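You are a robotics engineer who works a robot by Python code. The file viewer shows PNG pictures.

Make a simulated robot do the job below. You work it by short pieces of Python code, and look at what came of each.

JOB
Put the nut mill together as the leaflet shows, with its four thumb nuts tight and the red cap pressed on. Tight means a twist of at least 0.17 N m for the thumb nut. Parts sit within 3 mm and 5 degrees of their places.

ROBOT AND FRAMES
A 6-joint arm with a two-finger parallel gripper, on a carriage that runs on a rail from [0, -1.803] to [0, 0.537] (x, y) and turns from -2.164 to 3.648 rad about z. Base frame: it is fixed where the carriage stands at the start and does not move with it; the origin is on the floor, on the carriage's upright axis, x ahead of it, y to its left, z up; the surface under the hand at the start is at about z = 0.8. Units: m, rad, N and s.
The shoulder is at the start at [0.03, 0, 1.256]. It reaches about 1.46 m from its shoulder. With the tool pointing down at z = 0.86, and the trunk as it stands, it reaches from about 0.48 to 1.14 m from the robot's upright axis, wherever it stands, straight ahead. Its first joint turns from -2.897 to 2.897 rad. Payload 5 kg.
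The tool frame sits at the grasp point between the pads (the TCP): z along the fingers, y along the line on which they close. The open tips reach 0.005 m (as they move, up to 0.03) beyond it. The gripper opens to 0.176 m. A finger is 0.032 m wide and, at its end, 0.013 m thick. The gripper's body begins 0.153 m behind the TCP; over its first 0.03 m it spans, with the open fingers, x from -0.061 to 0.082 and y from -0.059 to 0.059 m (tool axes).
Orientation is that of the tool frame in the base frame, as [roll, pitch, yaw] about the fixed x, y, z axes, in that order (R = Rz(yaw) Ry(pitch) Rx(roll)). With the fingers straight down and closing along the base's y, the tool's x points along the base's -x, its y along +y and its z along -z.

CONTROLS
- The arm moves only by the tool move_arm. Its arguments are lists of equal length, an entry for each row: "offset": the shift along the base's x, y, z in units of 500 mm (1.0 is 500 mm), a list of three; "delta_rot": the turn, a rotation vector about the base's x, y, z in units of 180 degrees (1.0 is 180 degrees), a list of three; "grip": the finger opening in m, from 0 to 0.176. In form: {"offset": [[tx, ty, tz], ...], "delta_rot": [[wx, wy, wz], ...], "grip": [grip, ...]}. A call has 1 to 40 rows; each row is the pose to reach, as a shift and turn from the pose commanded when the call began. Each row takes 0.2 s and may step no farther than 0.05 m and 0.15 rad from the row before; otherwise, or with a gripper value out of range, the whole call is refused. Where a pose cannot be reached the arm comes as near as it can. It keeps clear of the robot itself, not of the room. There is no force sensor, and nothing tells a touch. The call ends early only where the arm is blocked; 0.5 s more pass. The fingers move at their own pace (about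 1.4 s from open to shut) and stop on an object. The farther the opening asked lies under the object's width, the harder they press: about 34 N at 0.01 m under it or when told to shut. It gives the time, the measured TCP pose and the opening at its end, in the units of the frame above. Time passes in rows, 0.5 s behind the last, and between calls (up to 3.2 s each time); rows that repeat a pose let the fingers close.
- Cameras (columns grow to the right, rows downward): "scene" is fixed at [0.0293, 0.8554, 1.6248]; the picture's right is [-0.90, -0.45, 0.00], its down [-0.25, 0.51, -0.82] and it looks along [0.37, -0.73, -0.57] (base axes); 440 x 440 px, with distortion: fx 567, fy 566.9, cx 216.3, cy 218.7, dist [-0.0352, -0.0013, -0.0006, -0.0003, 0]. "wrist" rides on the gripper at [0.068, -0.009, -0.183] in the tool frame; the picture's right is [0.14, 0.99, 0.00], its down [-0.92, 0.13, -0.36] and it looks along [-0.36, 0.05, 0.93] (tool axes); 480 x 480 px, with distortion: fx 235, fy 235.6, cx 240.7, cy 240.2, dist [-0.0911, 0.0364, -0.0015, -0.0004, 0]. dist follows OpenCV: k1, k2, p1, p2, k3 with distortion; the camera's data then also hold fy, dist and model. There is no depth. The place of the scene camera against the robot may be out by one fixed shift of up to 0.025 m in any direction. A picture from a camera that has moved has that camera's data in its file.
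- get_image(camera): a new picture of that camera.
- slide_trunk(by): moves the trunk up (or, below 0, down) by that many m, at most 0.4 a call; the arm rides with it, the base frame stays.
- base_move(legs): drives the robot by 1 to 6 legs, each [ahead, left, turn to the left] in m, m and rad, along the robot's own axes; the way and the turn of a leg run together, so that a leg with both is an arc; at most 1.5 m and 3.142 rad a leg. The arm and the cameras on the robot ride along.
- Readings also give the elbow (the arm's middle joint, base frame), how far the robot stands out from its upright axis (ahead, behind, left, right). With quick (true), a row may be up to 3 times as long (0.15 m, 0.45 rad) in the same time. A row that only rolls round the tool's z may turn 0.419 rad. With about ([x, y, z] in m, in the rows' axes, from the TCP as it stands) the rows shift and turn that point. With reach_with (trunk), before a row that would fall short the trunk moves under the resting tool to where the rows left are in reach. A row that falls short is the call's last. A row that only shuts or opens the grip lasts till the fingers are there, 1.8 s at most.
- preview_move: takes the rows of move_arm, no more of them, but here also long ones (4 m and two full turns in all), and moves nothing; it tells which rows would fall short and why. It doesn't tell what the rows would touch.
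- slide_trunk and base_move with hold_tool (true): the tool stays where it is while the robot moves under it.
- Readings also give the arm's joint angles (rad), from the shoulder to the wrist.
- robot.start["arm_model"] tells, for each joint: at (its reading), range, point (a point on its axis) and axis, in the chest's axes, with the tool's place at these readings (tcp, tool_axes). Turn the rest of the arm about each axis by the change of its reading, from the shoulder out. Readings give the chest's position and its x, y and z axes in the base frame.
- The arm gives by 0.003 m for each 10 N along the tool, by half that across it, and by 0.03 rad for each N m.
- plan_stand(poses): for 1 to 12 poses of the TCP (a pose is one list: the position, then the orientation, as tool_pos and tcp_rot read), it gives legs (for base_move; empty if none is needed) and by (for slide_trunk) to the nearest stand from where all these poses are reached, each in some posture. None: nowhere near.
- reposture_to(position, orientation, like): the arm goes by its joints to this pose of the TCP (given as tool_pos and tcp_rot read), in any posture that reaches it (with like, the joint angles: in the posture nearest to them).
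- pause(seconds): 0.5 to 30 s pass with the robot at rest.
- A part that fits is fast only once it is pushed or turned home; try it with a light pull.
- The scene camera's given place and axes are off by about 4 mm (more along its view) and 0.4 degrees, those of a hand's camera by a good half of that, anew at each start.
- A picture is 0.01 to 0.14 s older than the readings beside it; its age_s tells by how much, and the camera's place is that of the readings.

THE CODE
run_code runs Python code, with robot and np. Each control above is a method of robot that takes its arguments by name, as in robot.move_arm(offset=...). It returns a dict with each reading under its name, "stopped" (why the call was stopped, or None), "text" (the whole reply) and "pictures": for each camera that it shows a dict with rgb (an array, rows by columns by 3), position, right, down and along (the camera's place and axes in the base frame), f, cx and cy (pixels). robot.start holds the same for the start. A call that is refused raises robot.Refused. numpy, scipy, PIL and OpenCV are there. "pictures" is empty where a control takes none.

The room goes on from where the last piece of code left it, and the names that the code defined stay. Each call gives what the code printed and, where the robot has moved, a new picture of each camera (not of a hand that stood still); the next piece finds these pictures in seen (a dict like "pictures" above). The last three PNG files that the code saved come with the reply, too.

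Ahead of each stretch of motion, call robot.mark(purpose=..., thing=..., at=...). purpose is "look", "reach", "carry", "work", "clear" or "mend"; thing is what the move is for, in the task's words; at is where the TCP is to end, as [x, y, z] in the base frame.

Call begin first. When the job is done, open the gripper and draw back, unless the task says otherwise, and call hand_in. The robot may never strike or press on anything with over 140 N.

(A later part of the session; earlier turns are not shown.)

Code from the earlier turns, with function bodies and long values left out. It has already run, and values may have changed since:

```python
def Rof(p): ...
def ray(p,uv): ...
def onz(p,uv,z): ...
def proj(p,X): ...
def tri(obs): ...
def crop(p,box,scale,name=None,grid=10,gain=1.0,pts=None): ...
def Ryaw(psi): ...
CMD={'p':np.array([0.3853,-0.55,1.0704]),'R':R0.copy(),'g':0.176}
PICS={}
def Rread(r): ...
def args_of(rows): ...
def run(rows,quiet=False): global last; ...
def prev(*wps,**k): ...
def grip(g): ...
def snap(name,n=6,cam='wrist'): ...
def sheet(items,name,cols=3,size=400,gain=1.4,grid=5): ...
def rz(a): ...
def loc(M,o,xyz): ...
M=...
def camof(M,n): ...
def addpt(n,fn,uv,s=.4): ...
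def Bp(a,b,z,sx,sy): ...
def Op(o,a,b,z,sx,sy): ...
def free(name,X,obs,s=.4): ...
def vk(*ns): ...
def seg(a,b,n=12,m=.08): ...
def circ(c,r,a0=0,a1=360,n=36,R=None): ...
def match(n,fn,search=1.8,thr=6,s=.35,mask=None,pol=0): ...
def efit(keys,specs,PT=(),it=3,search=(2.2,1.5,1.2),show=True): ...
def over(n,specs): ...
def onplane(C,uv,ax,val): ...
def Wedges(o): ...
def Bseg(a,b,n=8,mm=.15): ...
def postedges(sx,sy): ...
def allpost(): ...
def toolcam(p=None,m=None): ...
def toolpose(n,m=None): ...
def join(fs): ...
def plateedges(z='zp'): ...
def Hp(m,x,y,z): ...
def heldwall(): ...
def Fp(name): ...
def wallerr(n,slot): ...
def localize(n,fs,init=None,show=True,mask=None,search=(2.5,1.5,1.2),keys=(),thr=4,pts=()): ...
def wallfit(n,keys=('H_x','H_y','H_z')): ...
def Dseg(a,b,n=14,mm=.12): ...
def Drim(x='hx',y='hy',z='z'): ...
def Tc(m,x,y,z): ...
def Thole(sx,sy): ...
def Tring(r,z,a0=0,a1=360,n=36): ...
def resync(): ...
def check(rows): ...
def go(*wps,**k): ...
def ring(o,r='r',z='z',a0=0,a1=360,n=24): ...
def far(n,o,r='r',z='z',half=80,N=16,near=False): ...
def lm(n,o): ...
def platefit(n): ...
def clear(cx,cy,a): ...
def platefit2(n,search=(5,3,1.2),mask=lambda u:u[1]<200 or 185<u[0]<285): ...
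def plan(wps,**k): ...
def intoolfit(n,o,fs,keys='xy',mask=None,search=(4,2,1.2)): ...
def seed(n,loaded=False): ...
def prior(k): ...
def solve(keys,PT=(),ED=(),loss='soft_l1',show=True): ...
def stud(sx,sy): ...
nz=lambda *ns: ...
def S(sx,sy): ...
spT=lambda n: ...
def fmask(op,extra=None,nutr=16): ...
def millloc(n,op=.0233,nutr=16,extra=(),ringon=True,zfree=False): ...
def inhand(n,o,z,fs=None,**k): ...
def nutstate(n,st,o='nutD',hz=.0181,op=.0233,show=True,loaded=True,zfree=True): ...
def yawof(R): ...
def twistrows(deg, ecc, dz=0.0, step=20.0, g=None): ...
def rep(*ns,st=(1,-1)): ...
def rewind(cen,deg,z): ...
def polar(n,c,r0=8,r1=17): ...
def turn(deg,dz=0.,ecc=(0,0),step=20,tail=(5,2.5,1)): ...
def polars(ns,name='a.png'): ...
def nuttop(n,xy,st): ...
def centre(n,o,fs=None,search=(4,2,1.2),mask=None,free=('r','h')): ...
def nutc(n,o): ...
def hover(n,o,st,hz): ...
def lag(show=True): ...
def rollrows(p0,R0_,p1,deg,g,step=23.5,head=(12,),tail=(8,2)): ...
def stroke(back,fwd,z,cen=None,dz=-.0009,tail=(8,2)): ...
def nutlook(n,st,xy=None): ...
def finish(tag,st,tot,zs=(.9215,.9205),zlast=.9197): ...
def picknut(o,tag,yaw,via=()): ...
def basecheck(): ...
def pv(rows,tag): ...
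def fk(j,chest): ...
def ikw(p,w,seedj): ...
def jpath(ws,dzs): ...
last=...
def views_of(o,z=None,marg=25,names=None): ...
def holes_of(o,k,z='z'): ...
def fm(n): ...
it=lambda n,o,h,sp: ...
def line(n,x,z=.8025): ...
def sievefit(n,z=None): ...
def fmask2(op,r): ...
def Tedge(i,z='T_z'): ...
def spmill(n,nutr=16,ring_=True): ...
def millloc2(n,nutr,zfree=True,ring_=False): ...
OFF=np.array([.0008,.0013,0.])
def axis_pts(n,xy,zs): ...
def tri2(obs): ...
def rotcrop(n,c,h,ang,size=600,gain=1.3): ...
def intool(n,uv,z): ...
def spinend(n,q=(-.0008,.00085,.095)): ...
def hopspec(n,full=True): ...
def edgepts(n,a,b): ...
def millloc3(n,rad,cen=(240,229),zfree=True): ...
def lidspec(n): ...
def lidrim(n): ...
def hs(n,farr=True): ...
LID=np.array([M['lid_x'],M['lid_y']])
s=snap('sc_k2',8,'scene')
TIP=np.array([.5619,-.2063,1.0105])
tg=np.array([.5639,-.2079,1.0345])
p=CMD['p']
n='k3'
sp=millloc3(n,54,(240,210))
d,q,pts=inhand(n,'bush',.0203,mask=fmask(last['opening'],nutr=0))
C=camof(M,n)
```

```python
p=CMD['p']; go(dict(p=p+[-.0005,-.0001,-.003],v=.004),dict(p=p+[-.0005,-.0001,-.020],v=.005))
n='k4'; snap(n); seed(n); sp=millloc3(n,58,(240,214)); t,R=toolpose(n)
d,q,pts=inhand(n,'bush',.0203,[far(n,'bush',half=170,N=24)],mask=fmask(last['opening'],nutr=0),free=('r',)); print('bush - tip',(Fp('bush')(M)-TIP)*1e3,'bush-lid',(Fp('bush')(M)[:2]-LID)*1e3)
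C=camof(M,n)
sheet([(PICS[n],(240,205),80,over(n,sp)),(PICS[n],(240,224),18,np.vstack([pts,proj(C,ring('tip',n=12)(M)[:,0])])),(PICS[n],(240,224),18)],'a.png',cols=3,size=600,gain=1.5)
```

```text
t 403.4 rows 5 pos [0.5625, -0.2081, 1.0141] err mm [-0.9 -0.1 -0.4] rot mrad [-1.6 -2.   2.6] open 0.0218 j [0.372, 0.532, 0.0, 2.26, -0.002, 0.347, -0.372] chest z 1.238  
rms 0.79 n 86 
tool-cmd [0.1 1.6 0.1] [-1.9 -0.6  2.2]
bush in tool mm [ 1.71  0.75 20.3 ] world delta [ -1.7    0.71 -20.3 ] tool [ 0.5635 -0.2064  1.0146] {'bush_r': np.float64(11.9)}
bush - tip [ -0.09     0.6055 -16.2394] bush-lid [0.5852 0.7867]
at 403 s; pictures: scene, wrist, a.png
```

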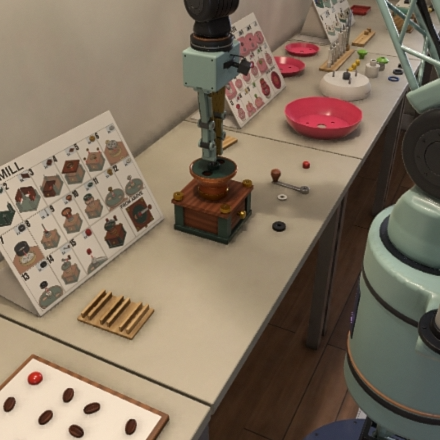

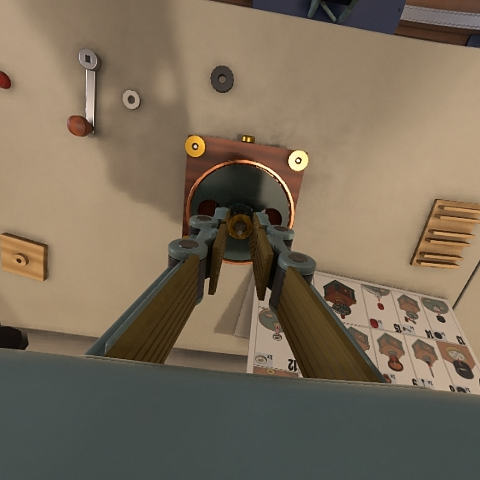

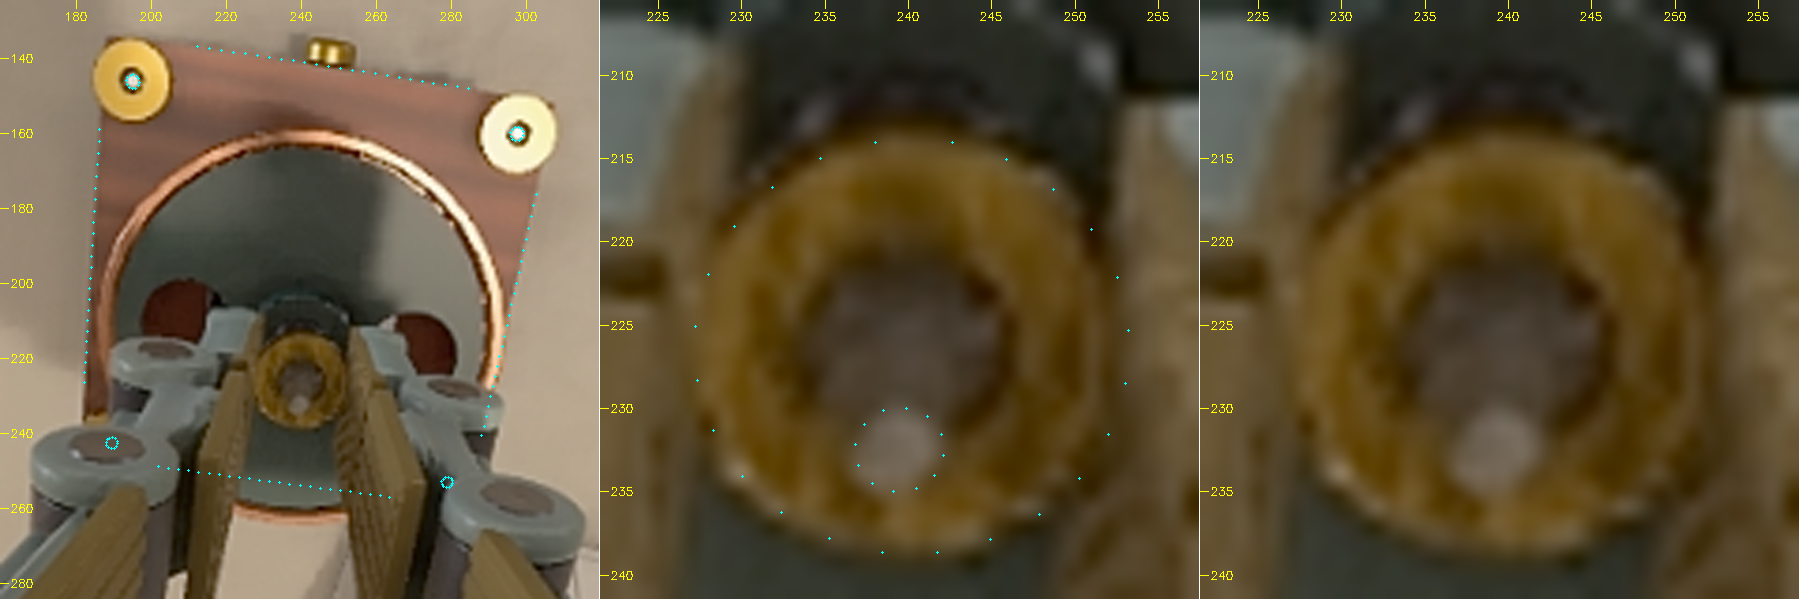

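```python
p=CMD['p']; r=go(dict(p=p+[-.0004,-.0002,-.004],v=.004),dict(p=p+[-.0004,-.0002,-.0125],v=.004))
ez=r['tool_pos'][2]-CMD['p'][2]
if ez<.0009: go(dict(p=CMD['p']+[0,0,-.0048],v=.003))
n='k5'; snap(n); seed(n,True); sp=millloc3(n,62,(240,219)); t,R=toolpose(n); print(t)
C=camof(M,n)
sheet([(PICS[n],(240,205),80,over(n,sp)),(PICS['k4'],(240,224),22),(PICS[n],(240,224),22)],'a.png',cols=3,size=600,gain=1.5)
```

```text
t 404.6 rows 4 pos [0.5614, -0.2081, 1.0029] err mm [-1.6  0.1  0.9] rot mrad [-0.6 -2.   2.6] open 0.0218 j [0.374, 0.552, 0.0, 2.267, 0.0, 0.321, -0.375] chest z 1.238  
t 405.2 rows 2 pos [0.562, -0.2089, 0.997] err mm [-1.  -0.7 -0.2] rot mrad [-0.6 -0.   2.6] open 0.0218 j [0.374, 0.56, 0.0, 2.267, -0.002, 0.312, -0.374] chest z 1.238  
rms 0.77 n 82 
tool-cmd [-0.1  1.3 -0.1] [-1.1 -0.6  2.9]
[ 0.5629 -0.2069  0.9971]
at 405 s; pictures: scene, wrist, a.png
```

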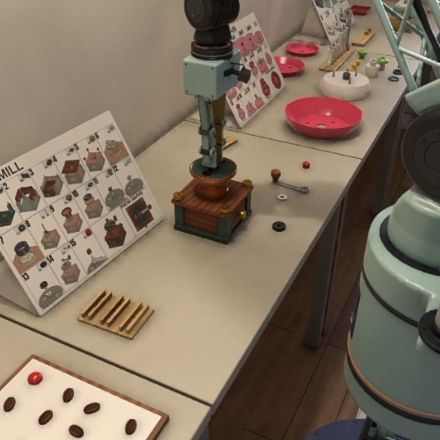

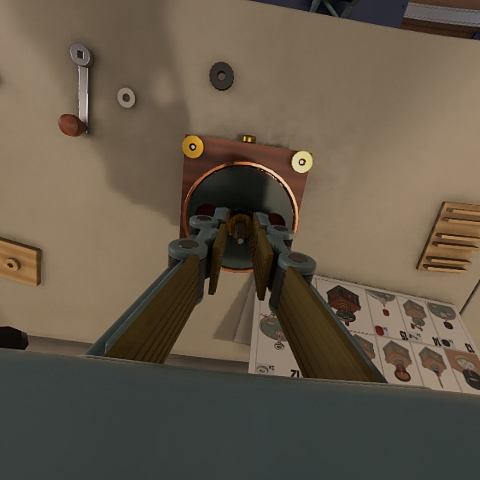

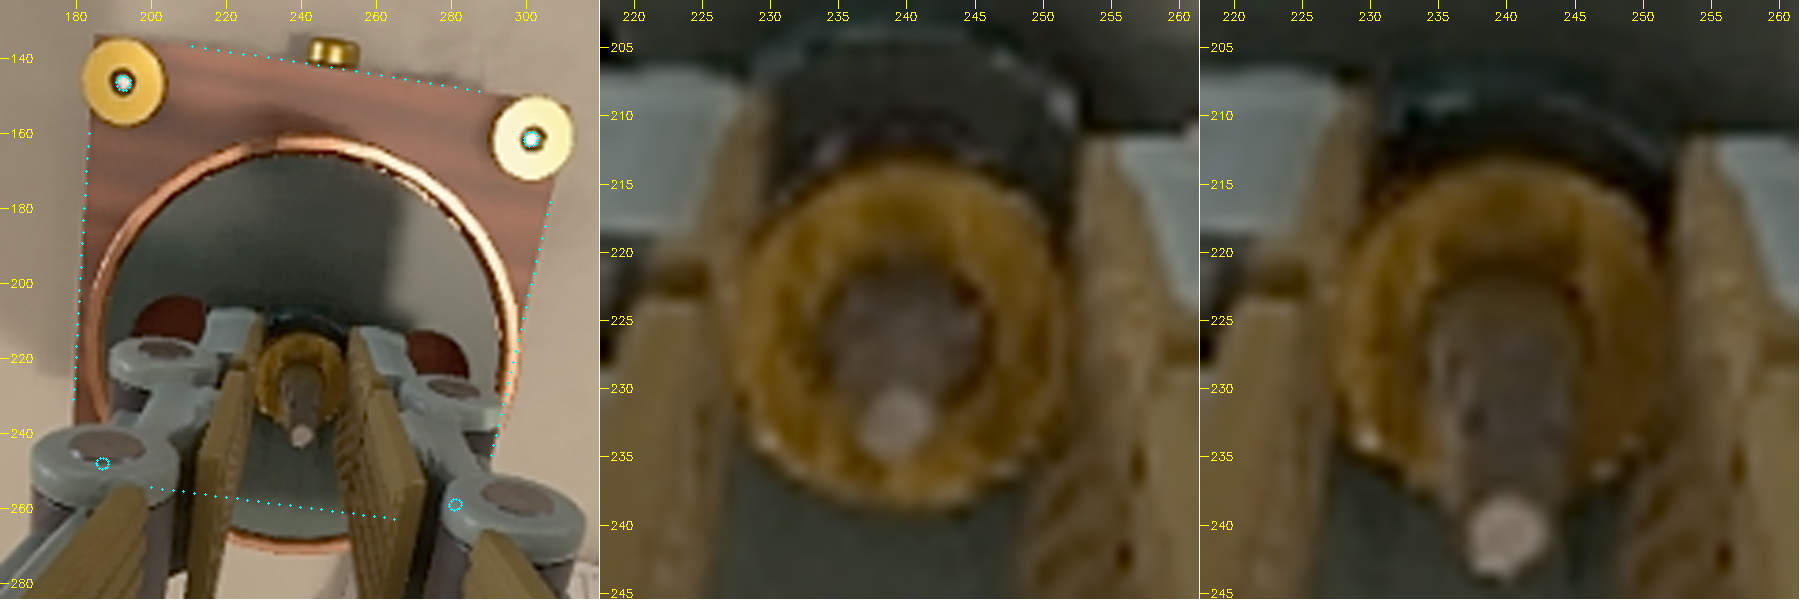

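```python
robot.mark(purpose='clear',thing='bush',at=[*CMD['p'][:2],1.05])
p=CMD['p']; run([(p+[0,0,.0005],CMD['R'],.04),(p+[0,0,.0012],CMD['R'],.04)])
n='k6'; snap(n); seed(n); sp=millloc3(n,62,(240,219)); t,R=toolpose(n); print(t)
M.update(bush_x=.5615,bush_y=-.2064,bush_z=.974,bush_r=.0118)
s2=[(n,far(n,'bush',half=170,N=24),dict(mask=lambda u:not(233<u[0]<247 and u[1]>228)))]
efit(['bush_x','bush_y','bush_r'],s2,search=(1.5,1.2,1.))
C=camof(M,n); s=snap('sc_k6',8,'scene')
sheet([(PICS['k5'],(240,224),22),(PICS[n],(240,224),22,np.vstack([over(n,s2),proj(C,ring('lid','rb','zb')(M)[:,0])])),(PICS[n],(240,224),22)],'a.png',cols=3,size=600,gain=1.7)
```

```text
t 406.2 rows 2 pos [0.5628, -0.2084, 0.9989] err mm [-0.2 -0.2  0.5] rot mrad [-0.6 -2.   2.6] open 0.04 j [0.374, 0.559, 0.0, 2.267, -0.002, 0.314, -0.374] chest z 1.238  
rms 1.62 n 79 
tool-cmd [0.5 1.4 0.4] [-1.1 -2.1  2.5]
[ 0.5635 -0.2068  0.9988]
rms 0.43 n 23 bush_x=561.6±0.1, bush_y=-206.5±0.1, bush_r=11.8±0.1
at 406 s; pictures: scene, wrist, a.png
```

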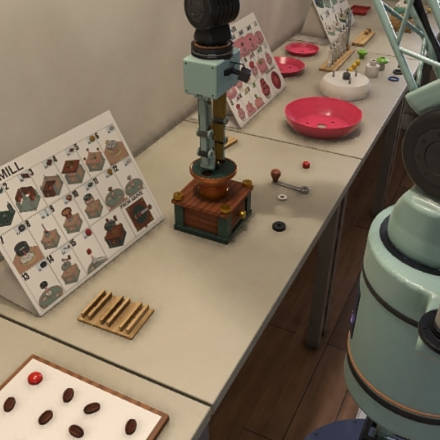

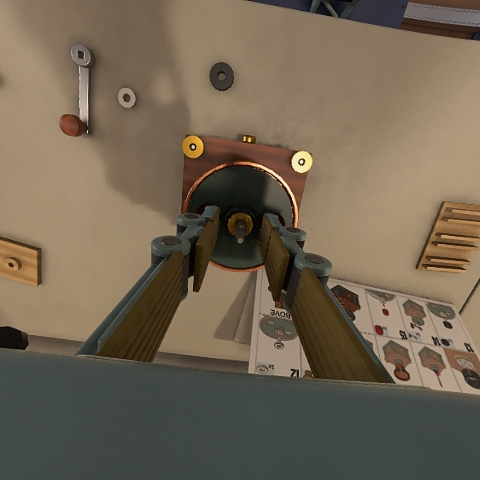

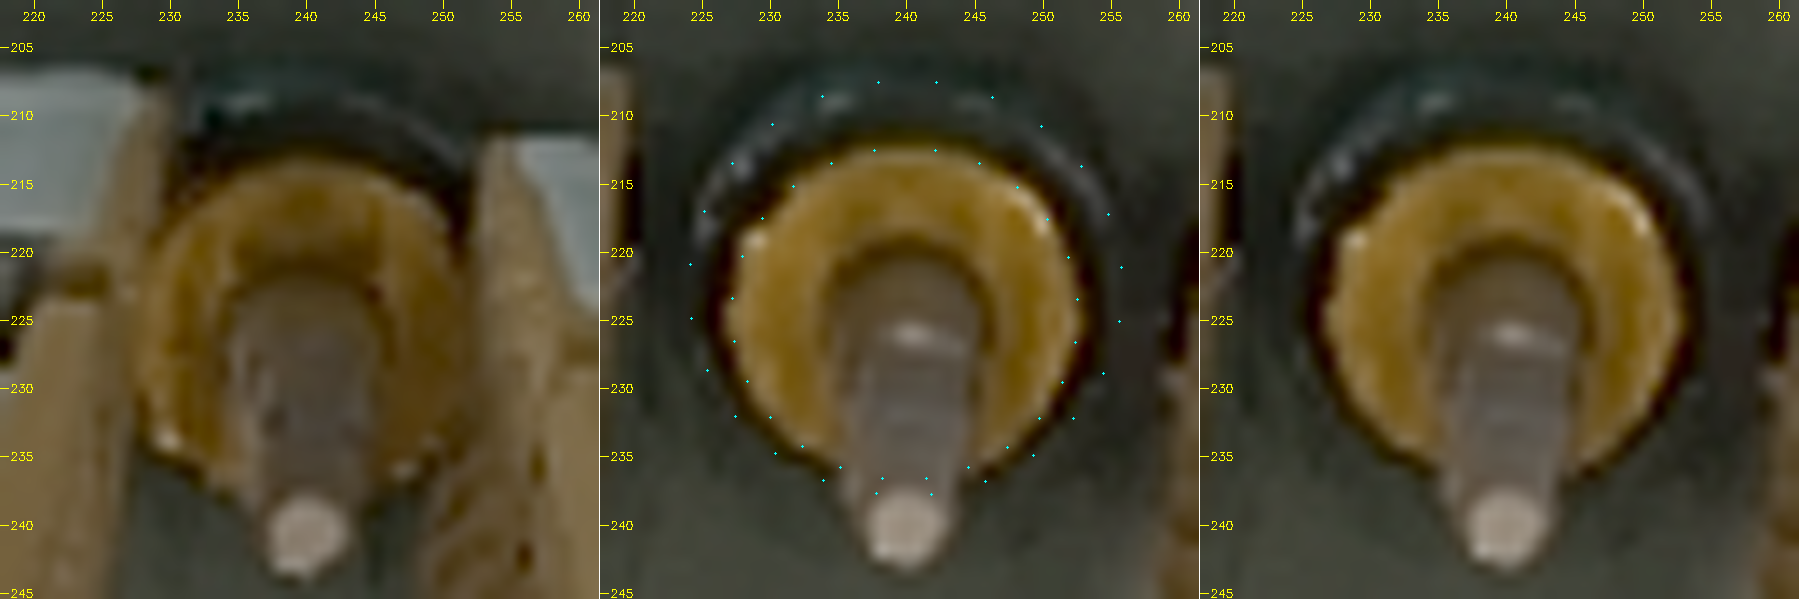

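```python
views=['u2','u5','p9','h5','l6','u1']
sp=[(n,join(lm(n,'washer')),{}) for n in views]
efit(['washer_'+k for k in 'xyzrh'],sp,search=(2,1.5,1.2))
wt=np.array([M['washer_x']-OFF[0],M['washer_y']-OFF[1]]); p=CMD['p']
robot.mark(purpose='reach',thing='washer',at=[*wt,.828])
go(dict(p=[p[0],p[1],1.055],g=.04,r=.015),dict(p=[.49,-.315,1.035],g=.034),dict(p=[wt[0],wt[1]+.002,.90]),dict(p=[wt[0],wt[1],.843],v=.025),rad=.04)
n='a1'; snap(n); seed(n)
d,q,pts=centre(n,'washer',mask=fmask(last['opening'],nutr=0))
sheet([(PICS[n],(240,222),30,pts),(PICS[n],(240,222),30)],'a.png',cols=2,size=600,gain=1.3)
```

```text
rms 1.02 n 173 washer_x=446.7±0.1, washer_y=-387.9±0.0, washer_z=805.4±0.1, washer_r=12.7±0.1, washer_h=5.6±0.1
t 409.3 rows 13 pos [0.4452, -0.3915, 0.8433] err mm [-0.7 -2.3  0.3] rot mrad [ 0.6 -3.  -5.6] open 0.034 j [0.756, 0.827, 0.0, 2.279, 0.037, 0.035, -0.787] chest z 1.2381  
washer in tool mm [-0.65  1.47 37.57] world delta [  0.77   1.46 -37.56] tool [ 0.4468 -0.3886  0.843 ] {'washer_r': np.float64(13.1), 'washer_h': np.float64(5.1)}
at 409 s; pictures: scene, wrist, a.png
```

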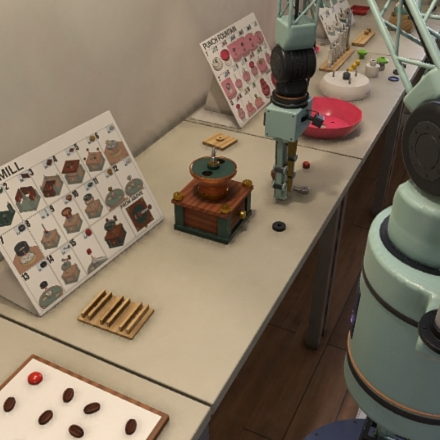

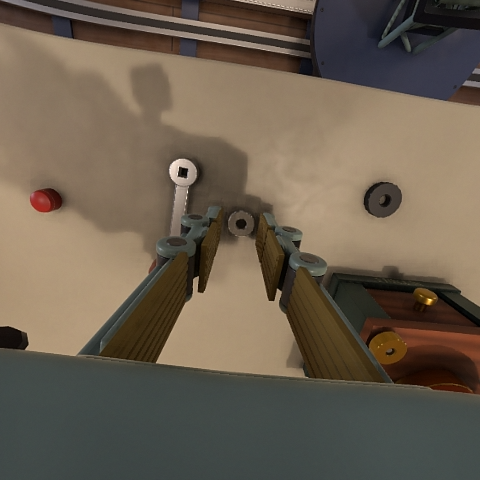

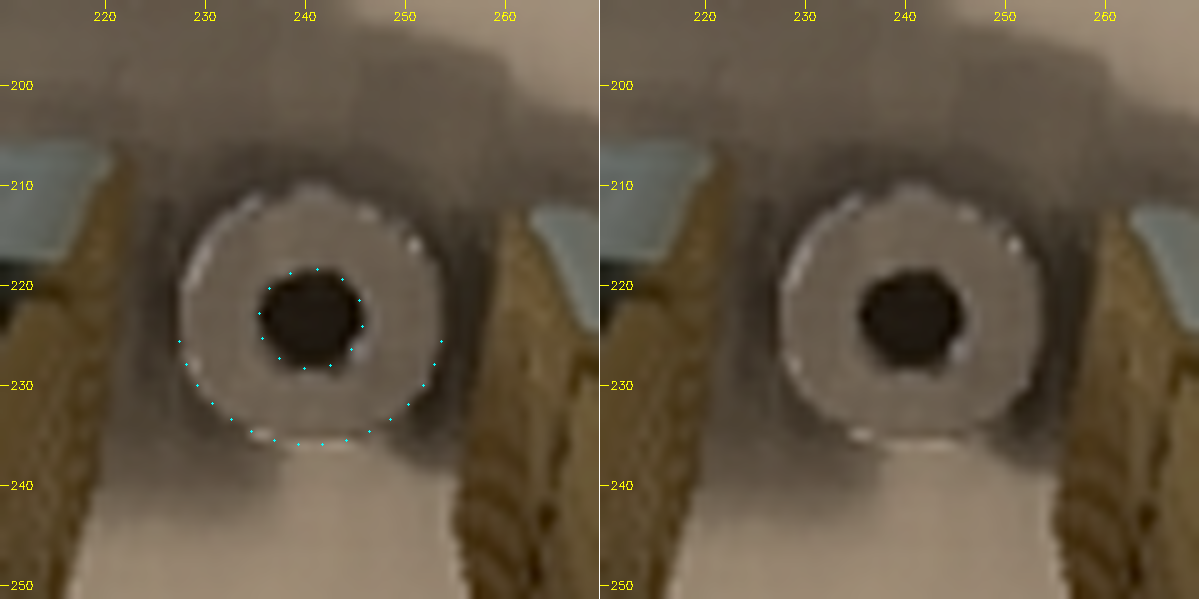

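```python
tg=CMD['p']+[.0006,.0010,0]
go(dict(p=[tg[0],tg[1],.833],v=.008),dict(p=[tg[0],tg[1],.8278],v=.003))
n='a2'; snap(n); seed(n,True)
d,q,pts=centre(n,'washer',mask=fmask(last['opening'],nutr=0))
s=snap('sc_a2',8,'scene')
sheet([(PICS[n],(240,222),30,pts),(s,(283,195),18)],'a.png',cols=2,size=600,gain=1.3)
```

```text
t 410.4 rows 4 pos [0.4459, -0.3873, 0.83] err mm [-0.6  0.9  2.2] rot mrad [ 0.6 -3.  -7.6] open 0.034 j [0.752, 0.85, 0.0, 2.279, 0.056, 0.01, -0.805] chest z 1.2381  
washer in tool mm [-0.34 -0.89 24.03] world delta [  0.39  -0.89 -24.03] tool [ 0.4468 -0.3868  0.8295] {'washer_r': np.float64(13.1), 'washer_h': np.float64(5.2)}
at 410 s; pictures: scene, wrist, a.png
```

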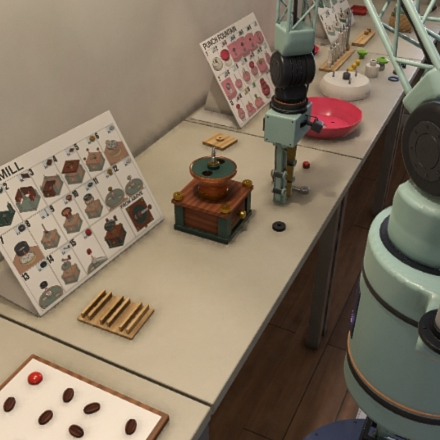

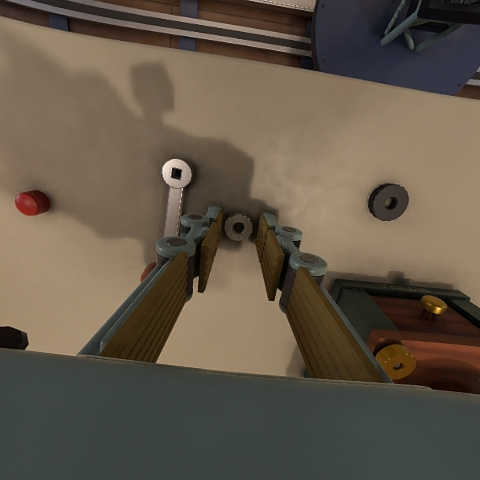

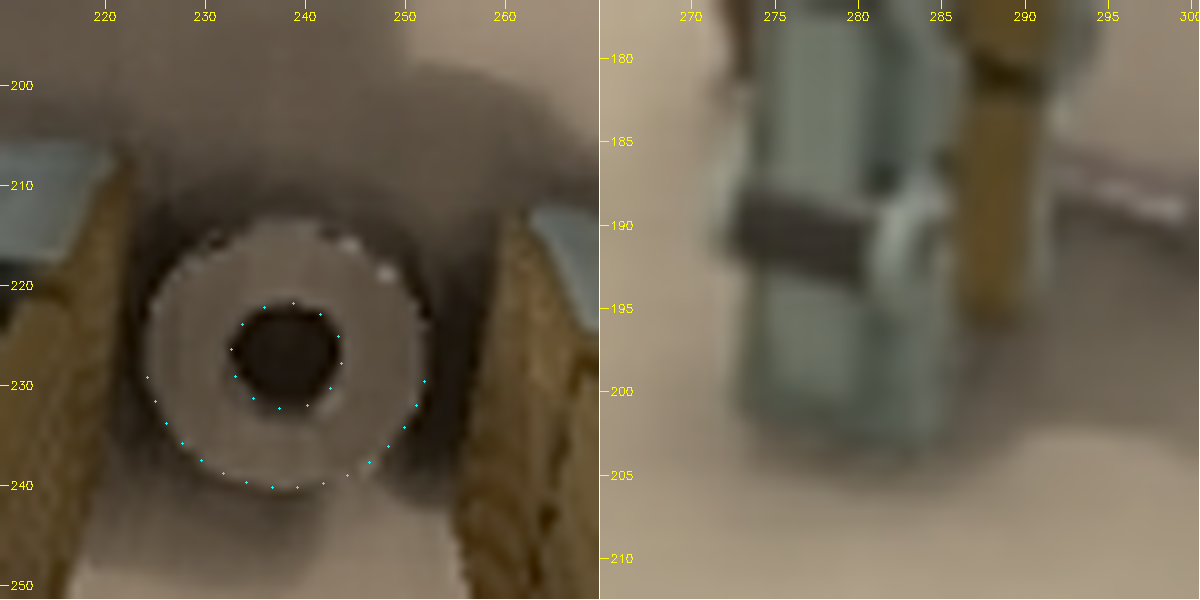

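```python
p=CMD['p']+[0,-.0003,.0015]; run([(p,CMD['R'],.034),(p,CMD['R'],.012)])
n='a3'; snap(n); seed(n,True)
d,q,pts=centre(n,'washer',mask=fmask(last['opening'],nutr=0))
sheet([(PICS[n],(240,222),30,pts),(PICS[n],(240,222),30)],'a.png',cols=2,size=600,gain=1.3)
```

```text
t 411.3 rows 2 pos [0.4461, -0.3878, 0.8303] err mm [-0.4  0.7  1. ] rot mrad [ 1.6 -1.  -7.6] open 0.026 j [0.752, 0.85, 0.0, 2.278, 0.061, 0.014, -0.808] chest z 1.238  
washer in tool mm [ 0.19  0.03 24.43] world delta [ -0.18   0.06 -24.43] tool [ 0.447  -0.387   0.8299] {'washer_r': np.float64(13.6), 'washer_h': np.float64(5.0)}
at 411 s; pictures: scene, wrist, a.png
```

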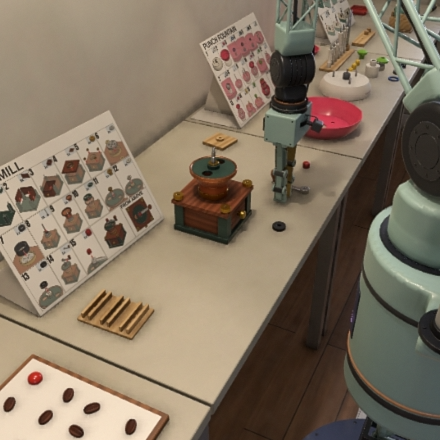

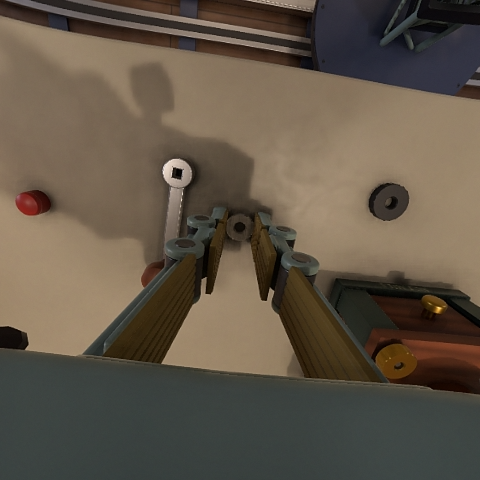

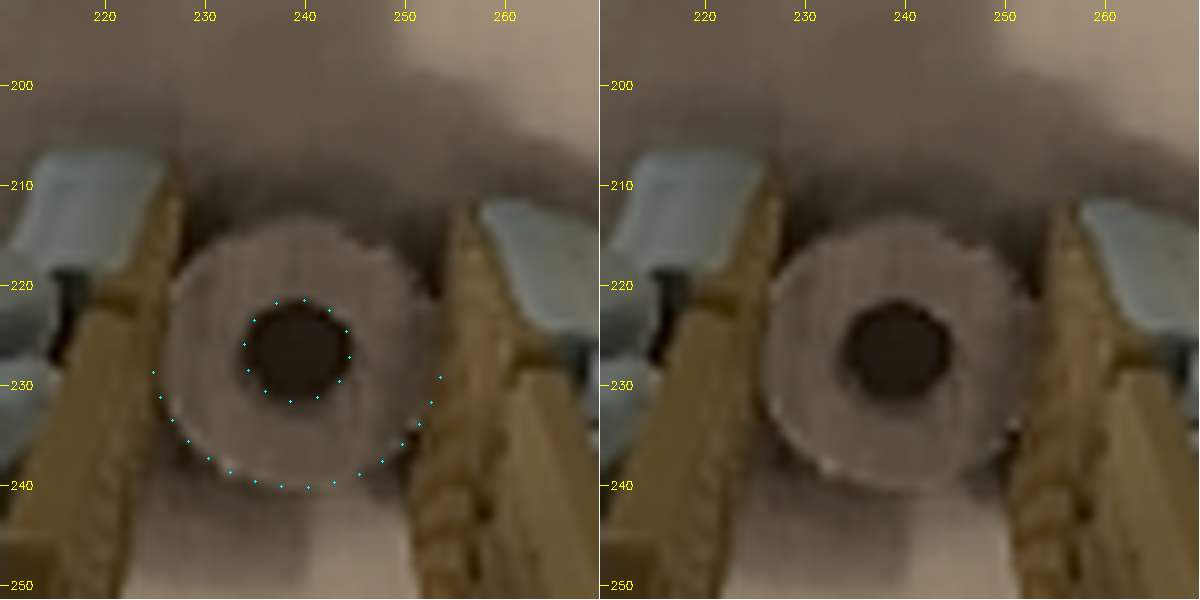

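```python
tg=np.array([.5612,-.2081,1.032]); p=CMD['p']
robot.mark(purpose='carry',thing='washer',at=[*tg[:2],1.003])
go(dict(p=[p[0]+.002,p[1]+.003,.90]),dict(p=[.505,-.29,1.04]),dict(p=[tg[0]-.004,tg[1]-.006,1.056],r=.01),dict(p=[tg[0],tg[1],1.047],r=.004,v=.01),dict(p=tg,v=.008),rad=.04)
def overtip(n,o,z,rad,cen,fs=None,free=('r','h')):
    snap(n); seed(n); sp=millloc3(n,rad,cen); t,R=toolpose(n)
    d,q,pts=inhand(n,o,z,fs,mask=fmask(last['opening'],nutr=0),free=free); print(o,'- tip',((Fp(o)(M)-TIP)*1e3).round(2))
    C=camof(M,n); M.update(tip_x=TIP[0],tip_y=TIP[1],tip_z=TIP[2],tip_r=.0021)
    sheet([(PICS[n],(240,205),80,over(n,sp)),(PICS[n],(240,226),20,np.vstack([pts,proj(C,ring('tip',n=12)(M)[:,0])])),(PICS[n],(240,226),20)],'a.png',cols=3,size=600,gain=1.5)
    return q
M.update(washer_r=.013,washer_h=.0054)
q=overtip('a4','washer',.0244,54,(240,210))
```

```text
t 414.6 rows 14 pos [0.5603, -0.2071, 1.0329] err mm [-0.9  1.   0.9] rot mrad [ 1.6 -1.  -7.6] open 0.026 j [0.374, 0.503, 0.0, 2.257, 0.003, 0.382, -0.372] chest z 1.2381  
rms 1.44 n 87 
tool-cmd [-0.5  1.9  0.4] [ 0.5  0.1 -5.6]
washer in tool mm [ 0.97 -0.16 24.4 ] world delta [ -0.97  -0.14 -24.4 ] tool [ 0.5607 -0.2062  1.0324] {'washer_r': np.float64(14.7), 'washer_h': np.float64(4.7)}
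washer - tip [-2.17 -0.01 -2.45]
at 415 s; pictures: scene, wrist, a.png
```

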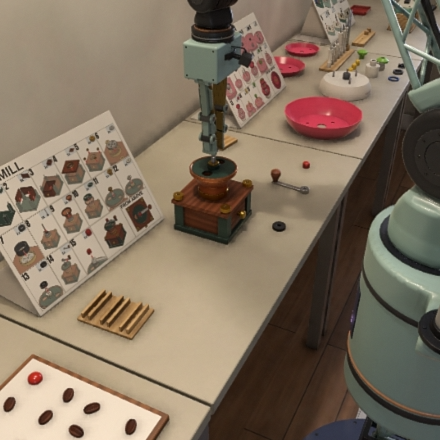

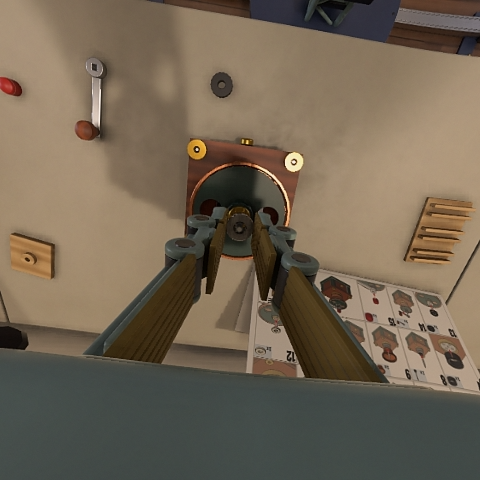

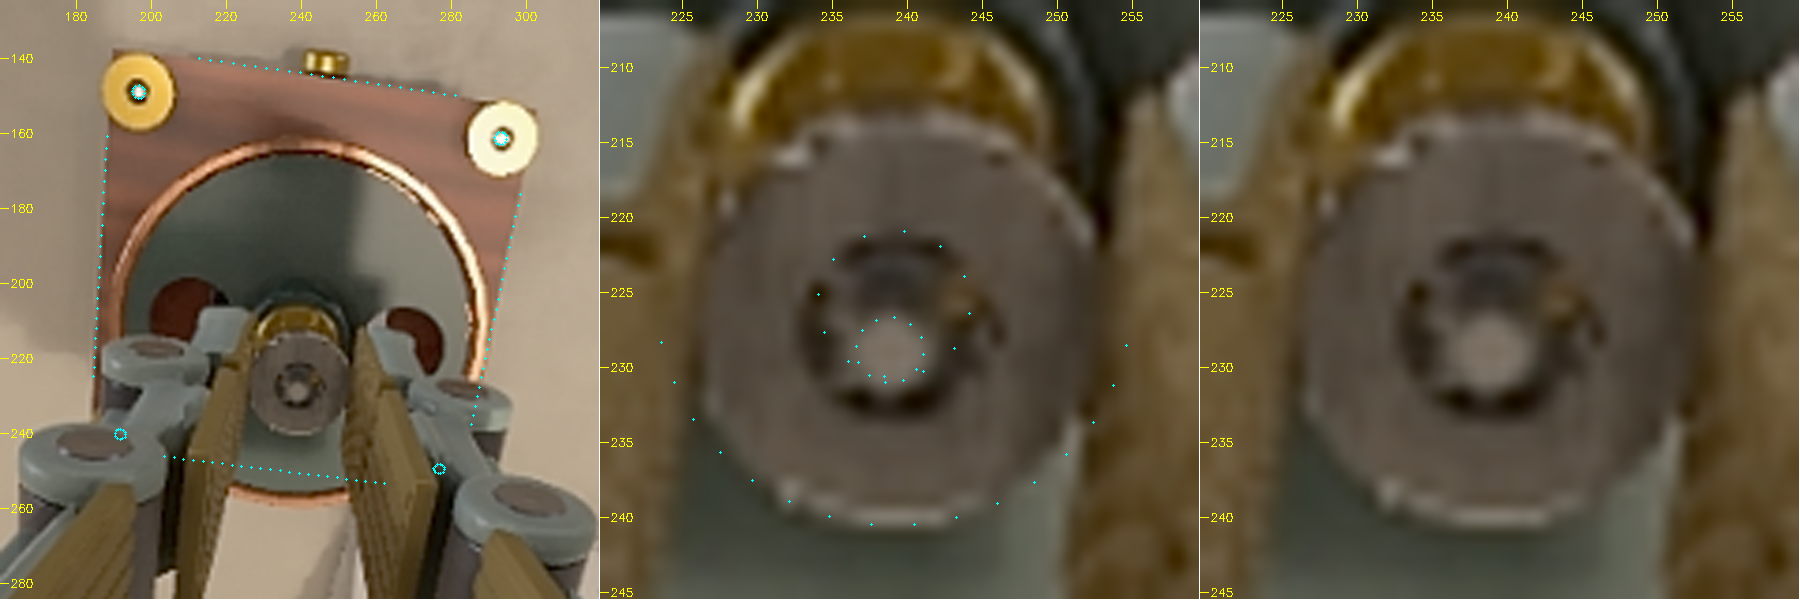

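```python
p=CMD['p']+[.0005,-.0004,0]; r=go(dict(p=p+[0,0,-.003],v=.004),dict(p=p+[0,0,-.0225],v=.005))
n='a5'; snap(n); seed(n); sp=millloc3(n,60,(240,216)); print(toolpose(n)[0])
sheet([(PICS['a4'],(240,226),20),(PICS[n],(240,226),20)],'a.png',cols=2,size=600,gain=1.5)
```

```text
t 415.9 rows 5 pos [0.5617, -0.2091, 1.0086] err mm [ 0.  -0.6 -0.9] rot mrad [ 1.6 -1.  -7.6] open 0.026 j [0.375, 0.541, 0.0, 2.264, 0.002, 0.337, -0.374] chest z 1.238  
rms 1.36 n 81 
tool-cmd [ 0.1  0.7 -0.2] [ 1.  -1.2 -5.6]
[ 0.5618 -0.2078  1.0093]
at 416 s; pictures: scene, wrist, a.png
```

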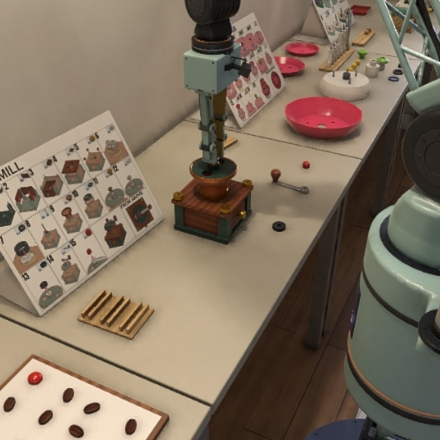

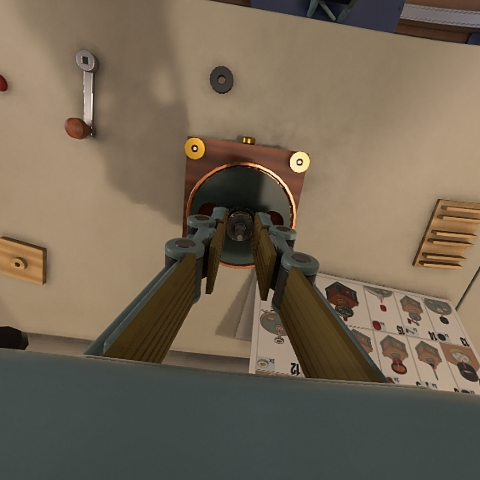

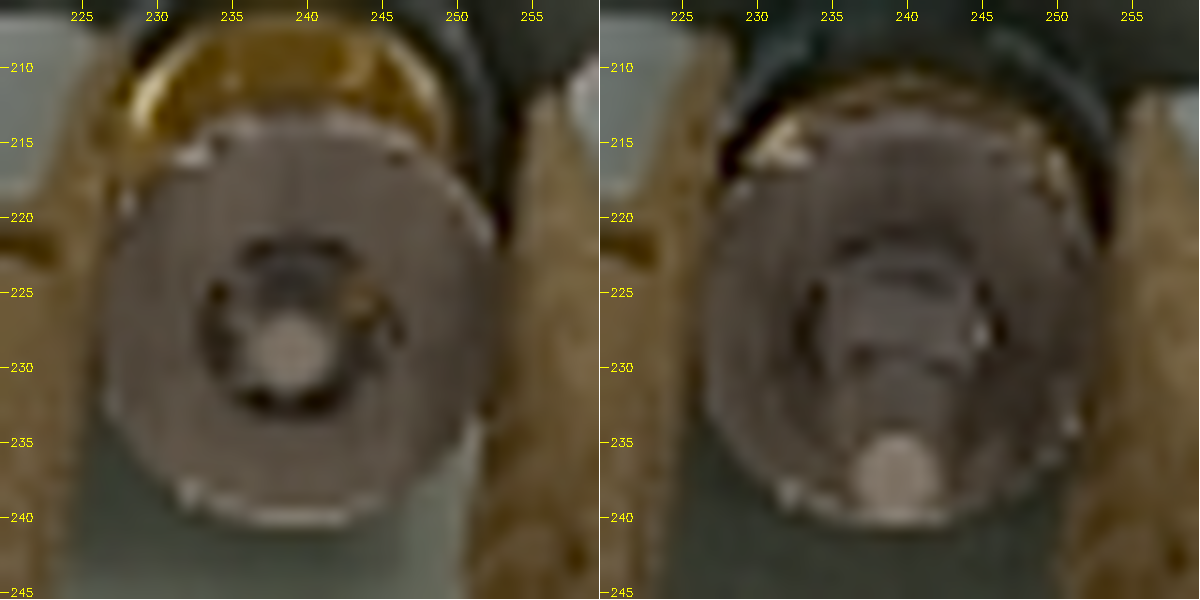

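```python
p=CMD['p']; r=go(dict(p=p+[-.0003,.0007,-.0075],v=.003))
n='a6'; snap(n); seed(n,True); sp=millloc3(n,62,(240,218)); print(toolpose(n)[0])
sheet([(PICS['a5'],(240,226),20),(PICS[n],(240,226),20)],'a.png',cols=2,size=600,gain=1.5)
```

```text
t 416.9 rows 3 pos [0.5603, -0.2083, 1.0026] err mm [-1.1 -0.5  0.6] rot mrad [ 0.6 -1.  -7.6] open 0.026 j [0.374, 0.552, 0.0, 2.269, 0.003, 0.323, -0.372] chest z 1.238  
rms 0.63 n 80 
tool-cmd [-0.5  1.3  0.1] [ 0.1 -0.3 -5. ]
[ 0.5609 -0.2065  1.0021]
at 417 s; pictures: scene, wrist, a.png
```

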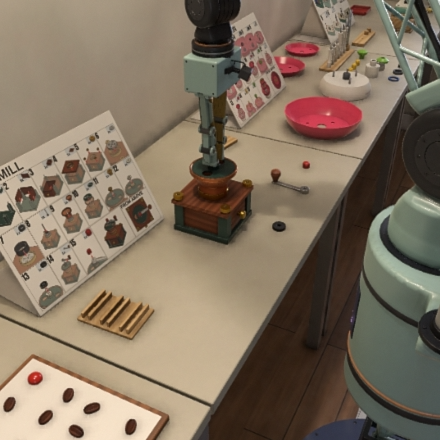

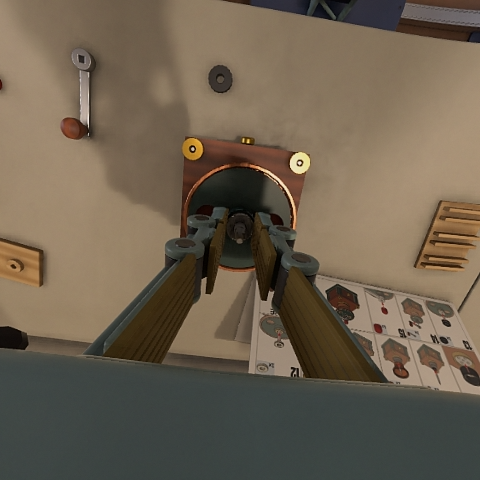

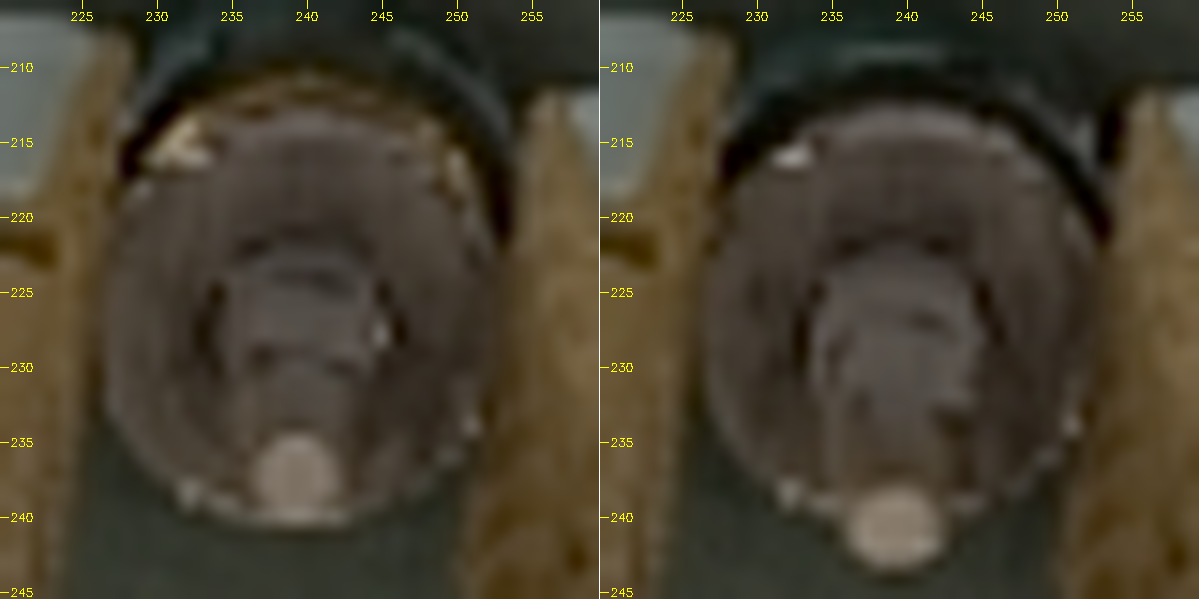

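```python
robot.mark(purpose='clear',thing='washer',at=[*CMD['p'][:2],1.05])
grip(.046)
n='a7'; snap(n); seed(n); sp=millloc3(n,62,(240,218)); print(toolpose(n)[0])
M.update(washer_x=.5615,washer_y=-.2064,washer_z=.9778,washer_r=.013)
s2=[(n,far(n,'washer',half=170,N=24),dict(mask=lambda u:not(233<u[0]<247 and u[1]>228)))]
efit(['washer_x','washer_y','washer_r'],s2,search=(1.5,1.2,1.))
views=['a1','a2','u5','p9','h5','k1','k2']
sp=[(n,join(lm(n,'black')),{}) for n in views]
efit(['black_'+k for k in 'xyzrh'],sp,search=(2,1.5,1.2))
bt=np.array([M['black_x']-OFF[0],M['black_y']-OFF[1]]); p=CMD['p']
robot.mark(purpose='reach',thing='black spacer',at=[*bt,.833])
go(dict(p=[p[0],p[1],1.055],g=.046,r=.015),dict(p=[.46,-.235,1.04],g=.048),dict(p=[bt[0]+.008,bt[1],.92]),dict(p=[bt[0]+.001,bt[1],.851],v=.025),rad=.04)
n='e1'; snap(n); seed(n)
d,q,pts=centre(n,'black',mask=fmask(last['opening'],nutr=0))
sheet([(PICS['a7'],(240,226),22,over('a7',s2)),(PICS[n],(240,222),30,pts),(PICS[n],(240,222),30)],'a.png',cols=3,size=600,gain=1.6)
```

```text
t 417.6 rows 1 pos [0.561, -0.2073, 1.001] err mm [-0.4  0.5 -1. ] rot mrad [ 0.6 -1.  -7.6] open 0.0462 j [0.374, 0.552, 0.0, 2.269, 0.003, 0.319, -0.372] chest z 1.238  
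rms 1.54 n 78 
tool-cmd [ 0.2  1.3 -0.4] [-0.3  0.  -7. ]
[ 0.5616 -0.2065  1.0016]
rms 0.97 n 23 washer_x=561.4±0.1, washer_y=-206.3±0.1, washer_r=13.2±0.1
rms 1.54 n 192 black_x=404.0±0.1, black_y=-254.3±0.1, black_z=810.4±0.1, black_r=16.9±0.1, black_h=5.2±0.1
t 420.4 rows 12 pos [0.4058, -0.2565, 0.8522] err mm [ 1.6 -0.9  1.2] rot mrad [-1.6 -3.  -3.6] open 0.048 j [0.599, 0.805, 0.0, 2.531, 0.002, -0.195, -0.599] chest z 1.2381  
black in tool mm [ 2.62 -0.13 41.42] world delta [ -2.54  -0.21 -41.43] tool [ 0.406  -0.2543  0.8518] {'black_r': np.float64(17.1), 'black_h': np.float64(5.4)}
at 420 s; pictures: scene, wrist, a.png
```

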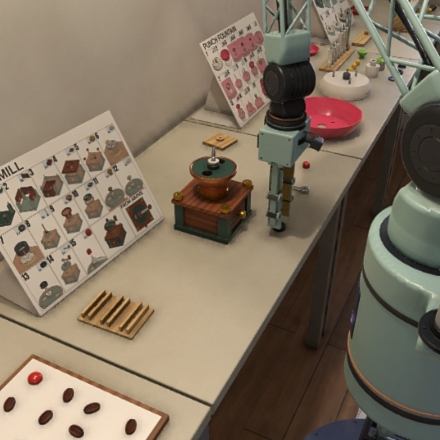

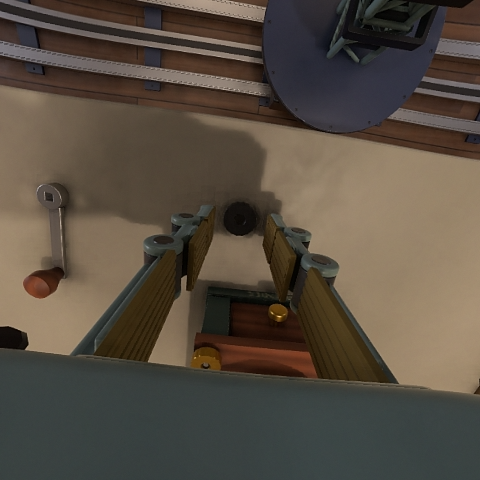

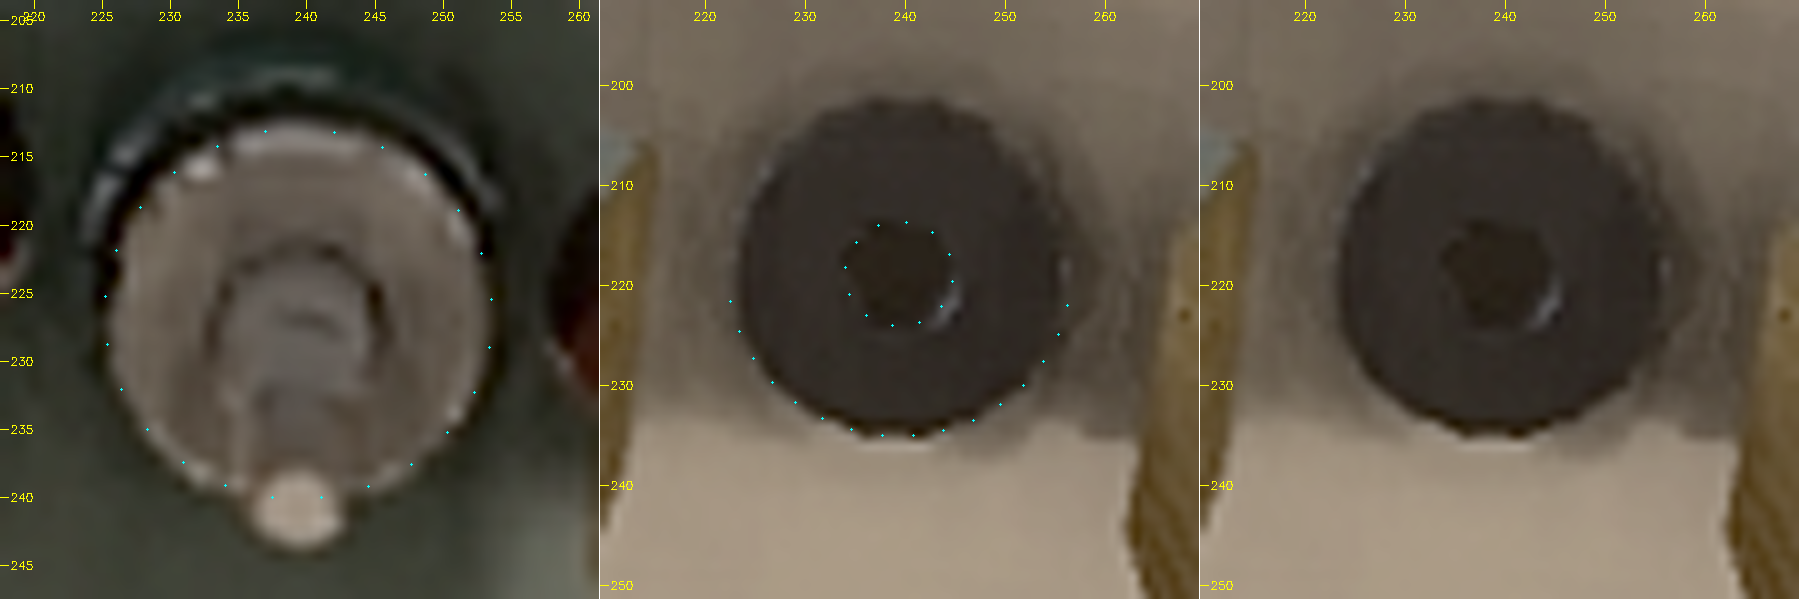

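```python
tg=CMD['p']+[-.0021,-.0003,0]; tg[2]=.8325
go(dict(p=tg,v=.012)); grip(.015)
n='e2'; snap(n); seed(n,True)
d,q,pts=centre(n,'black',mask=fmask(last['opening'],nutr=0))
sheet([(PICS[n],(240,226),26,pts),(PICS[n],(240,226),26)],'a.png',cols=2,size=600,gain=2)
```

```text
t 421.5 rows 3 pos [0.402, -0.2548, 0.8338] err mm [-0.1  1.1  1.3] rot mrad [-1.6 -3.  -3.6] open 0.048 j [0.602, 0.845, 0.0, 2.531, 0.002, -0.237, -0.602] chest z 1.2381  
t 422.2 rows 1 pos [0.4019, -0.2548, 0.8336] err mm [-0.2  1.1  1.1] rot mrad [-1.6 -3.  -3.6] open 0.0331 j [0.602, 0.846, 0.0, 2.531, 0.002, -0.237, -0.602] chest z 1.238  
black in tool mm [-0.53  0.24 22.62] world delta [  0.57   0.19 -22.62] tool [ 0.4034 -0.2541  0.833 ] {'black_r': np.float64(17.0), 'black_h': np.float64(5.5)}
at 422 s; pictures: scene, wrist, a.png
```

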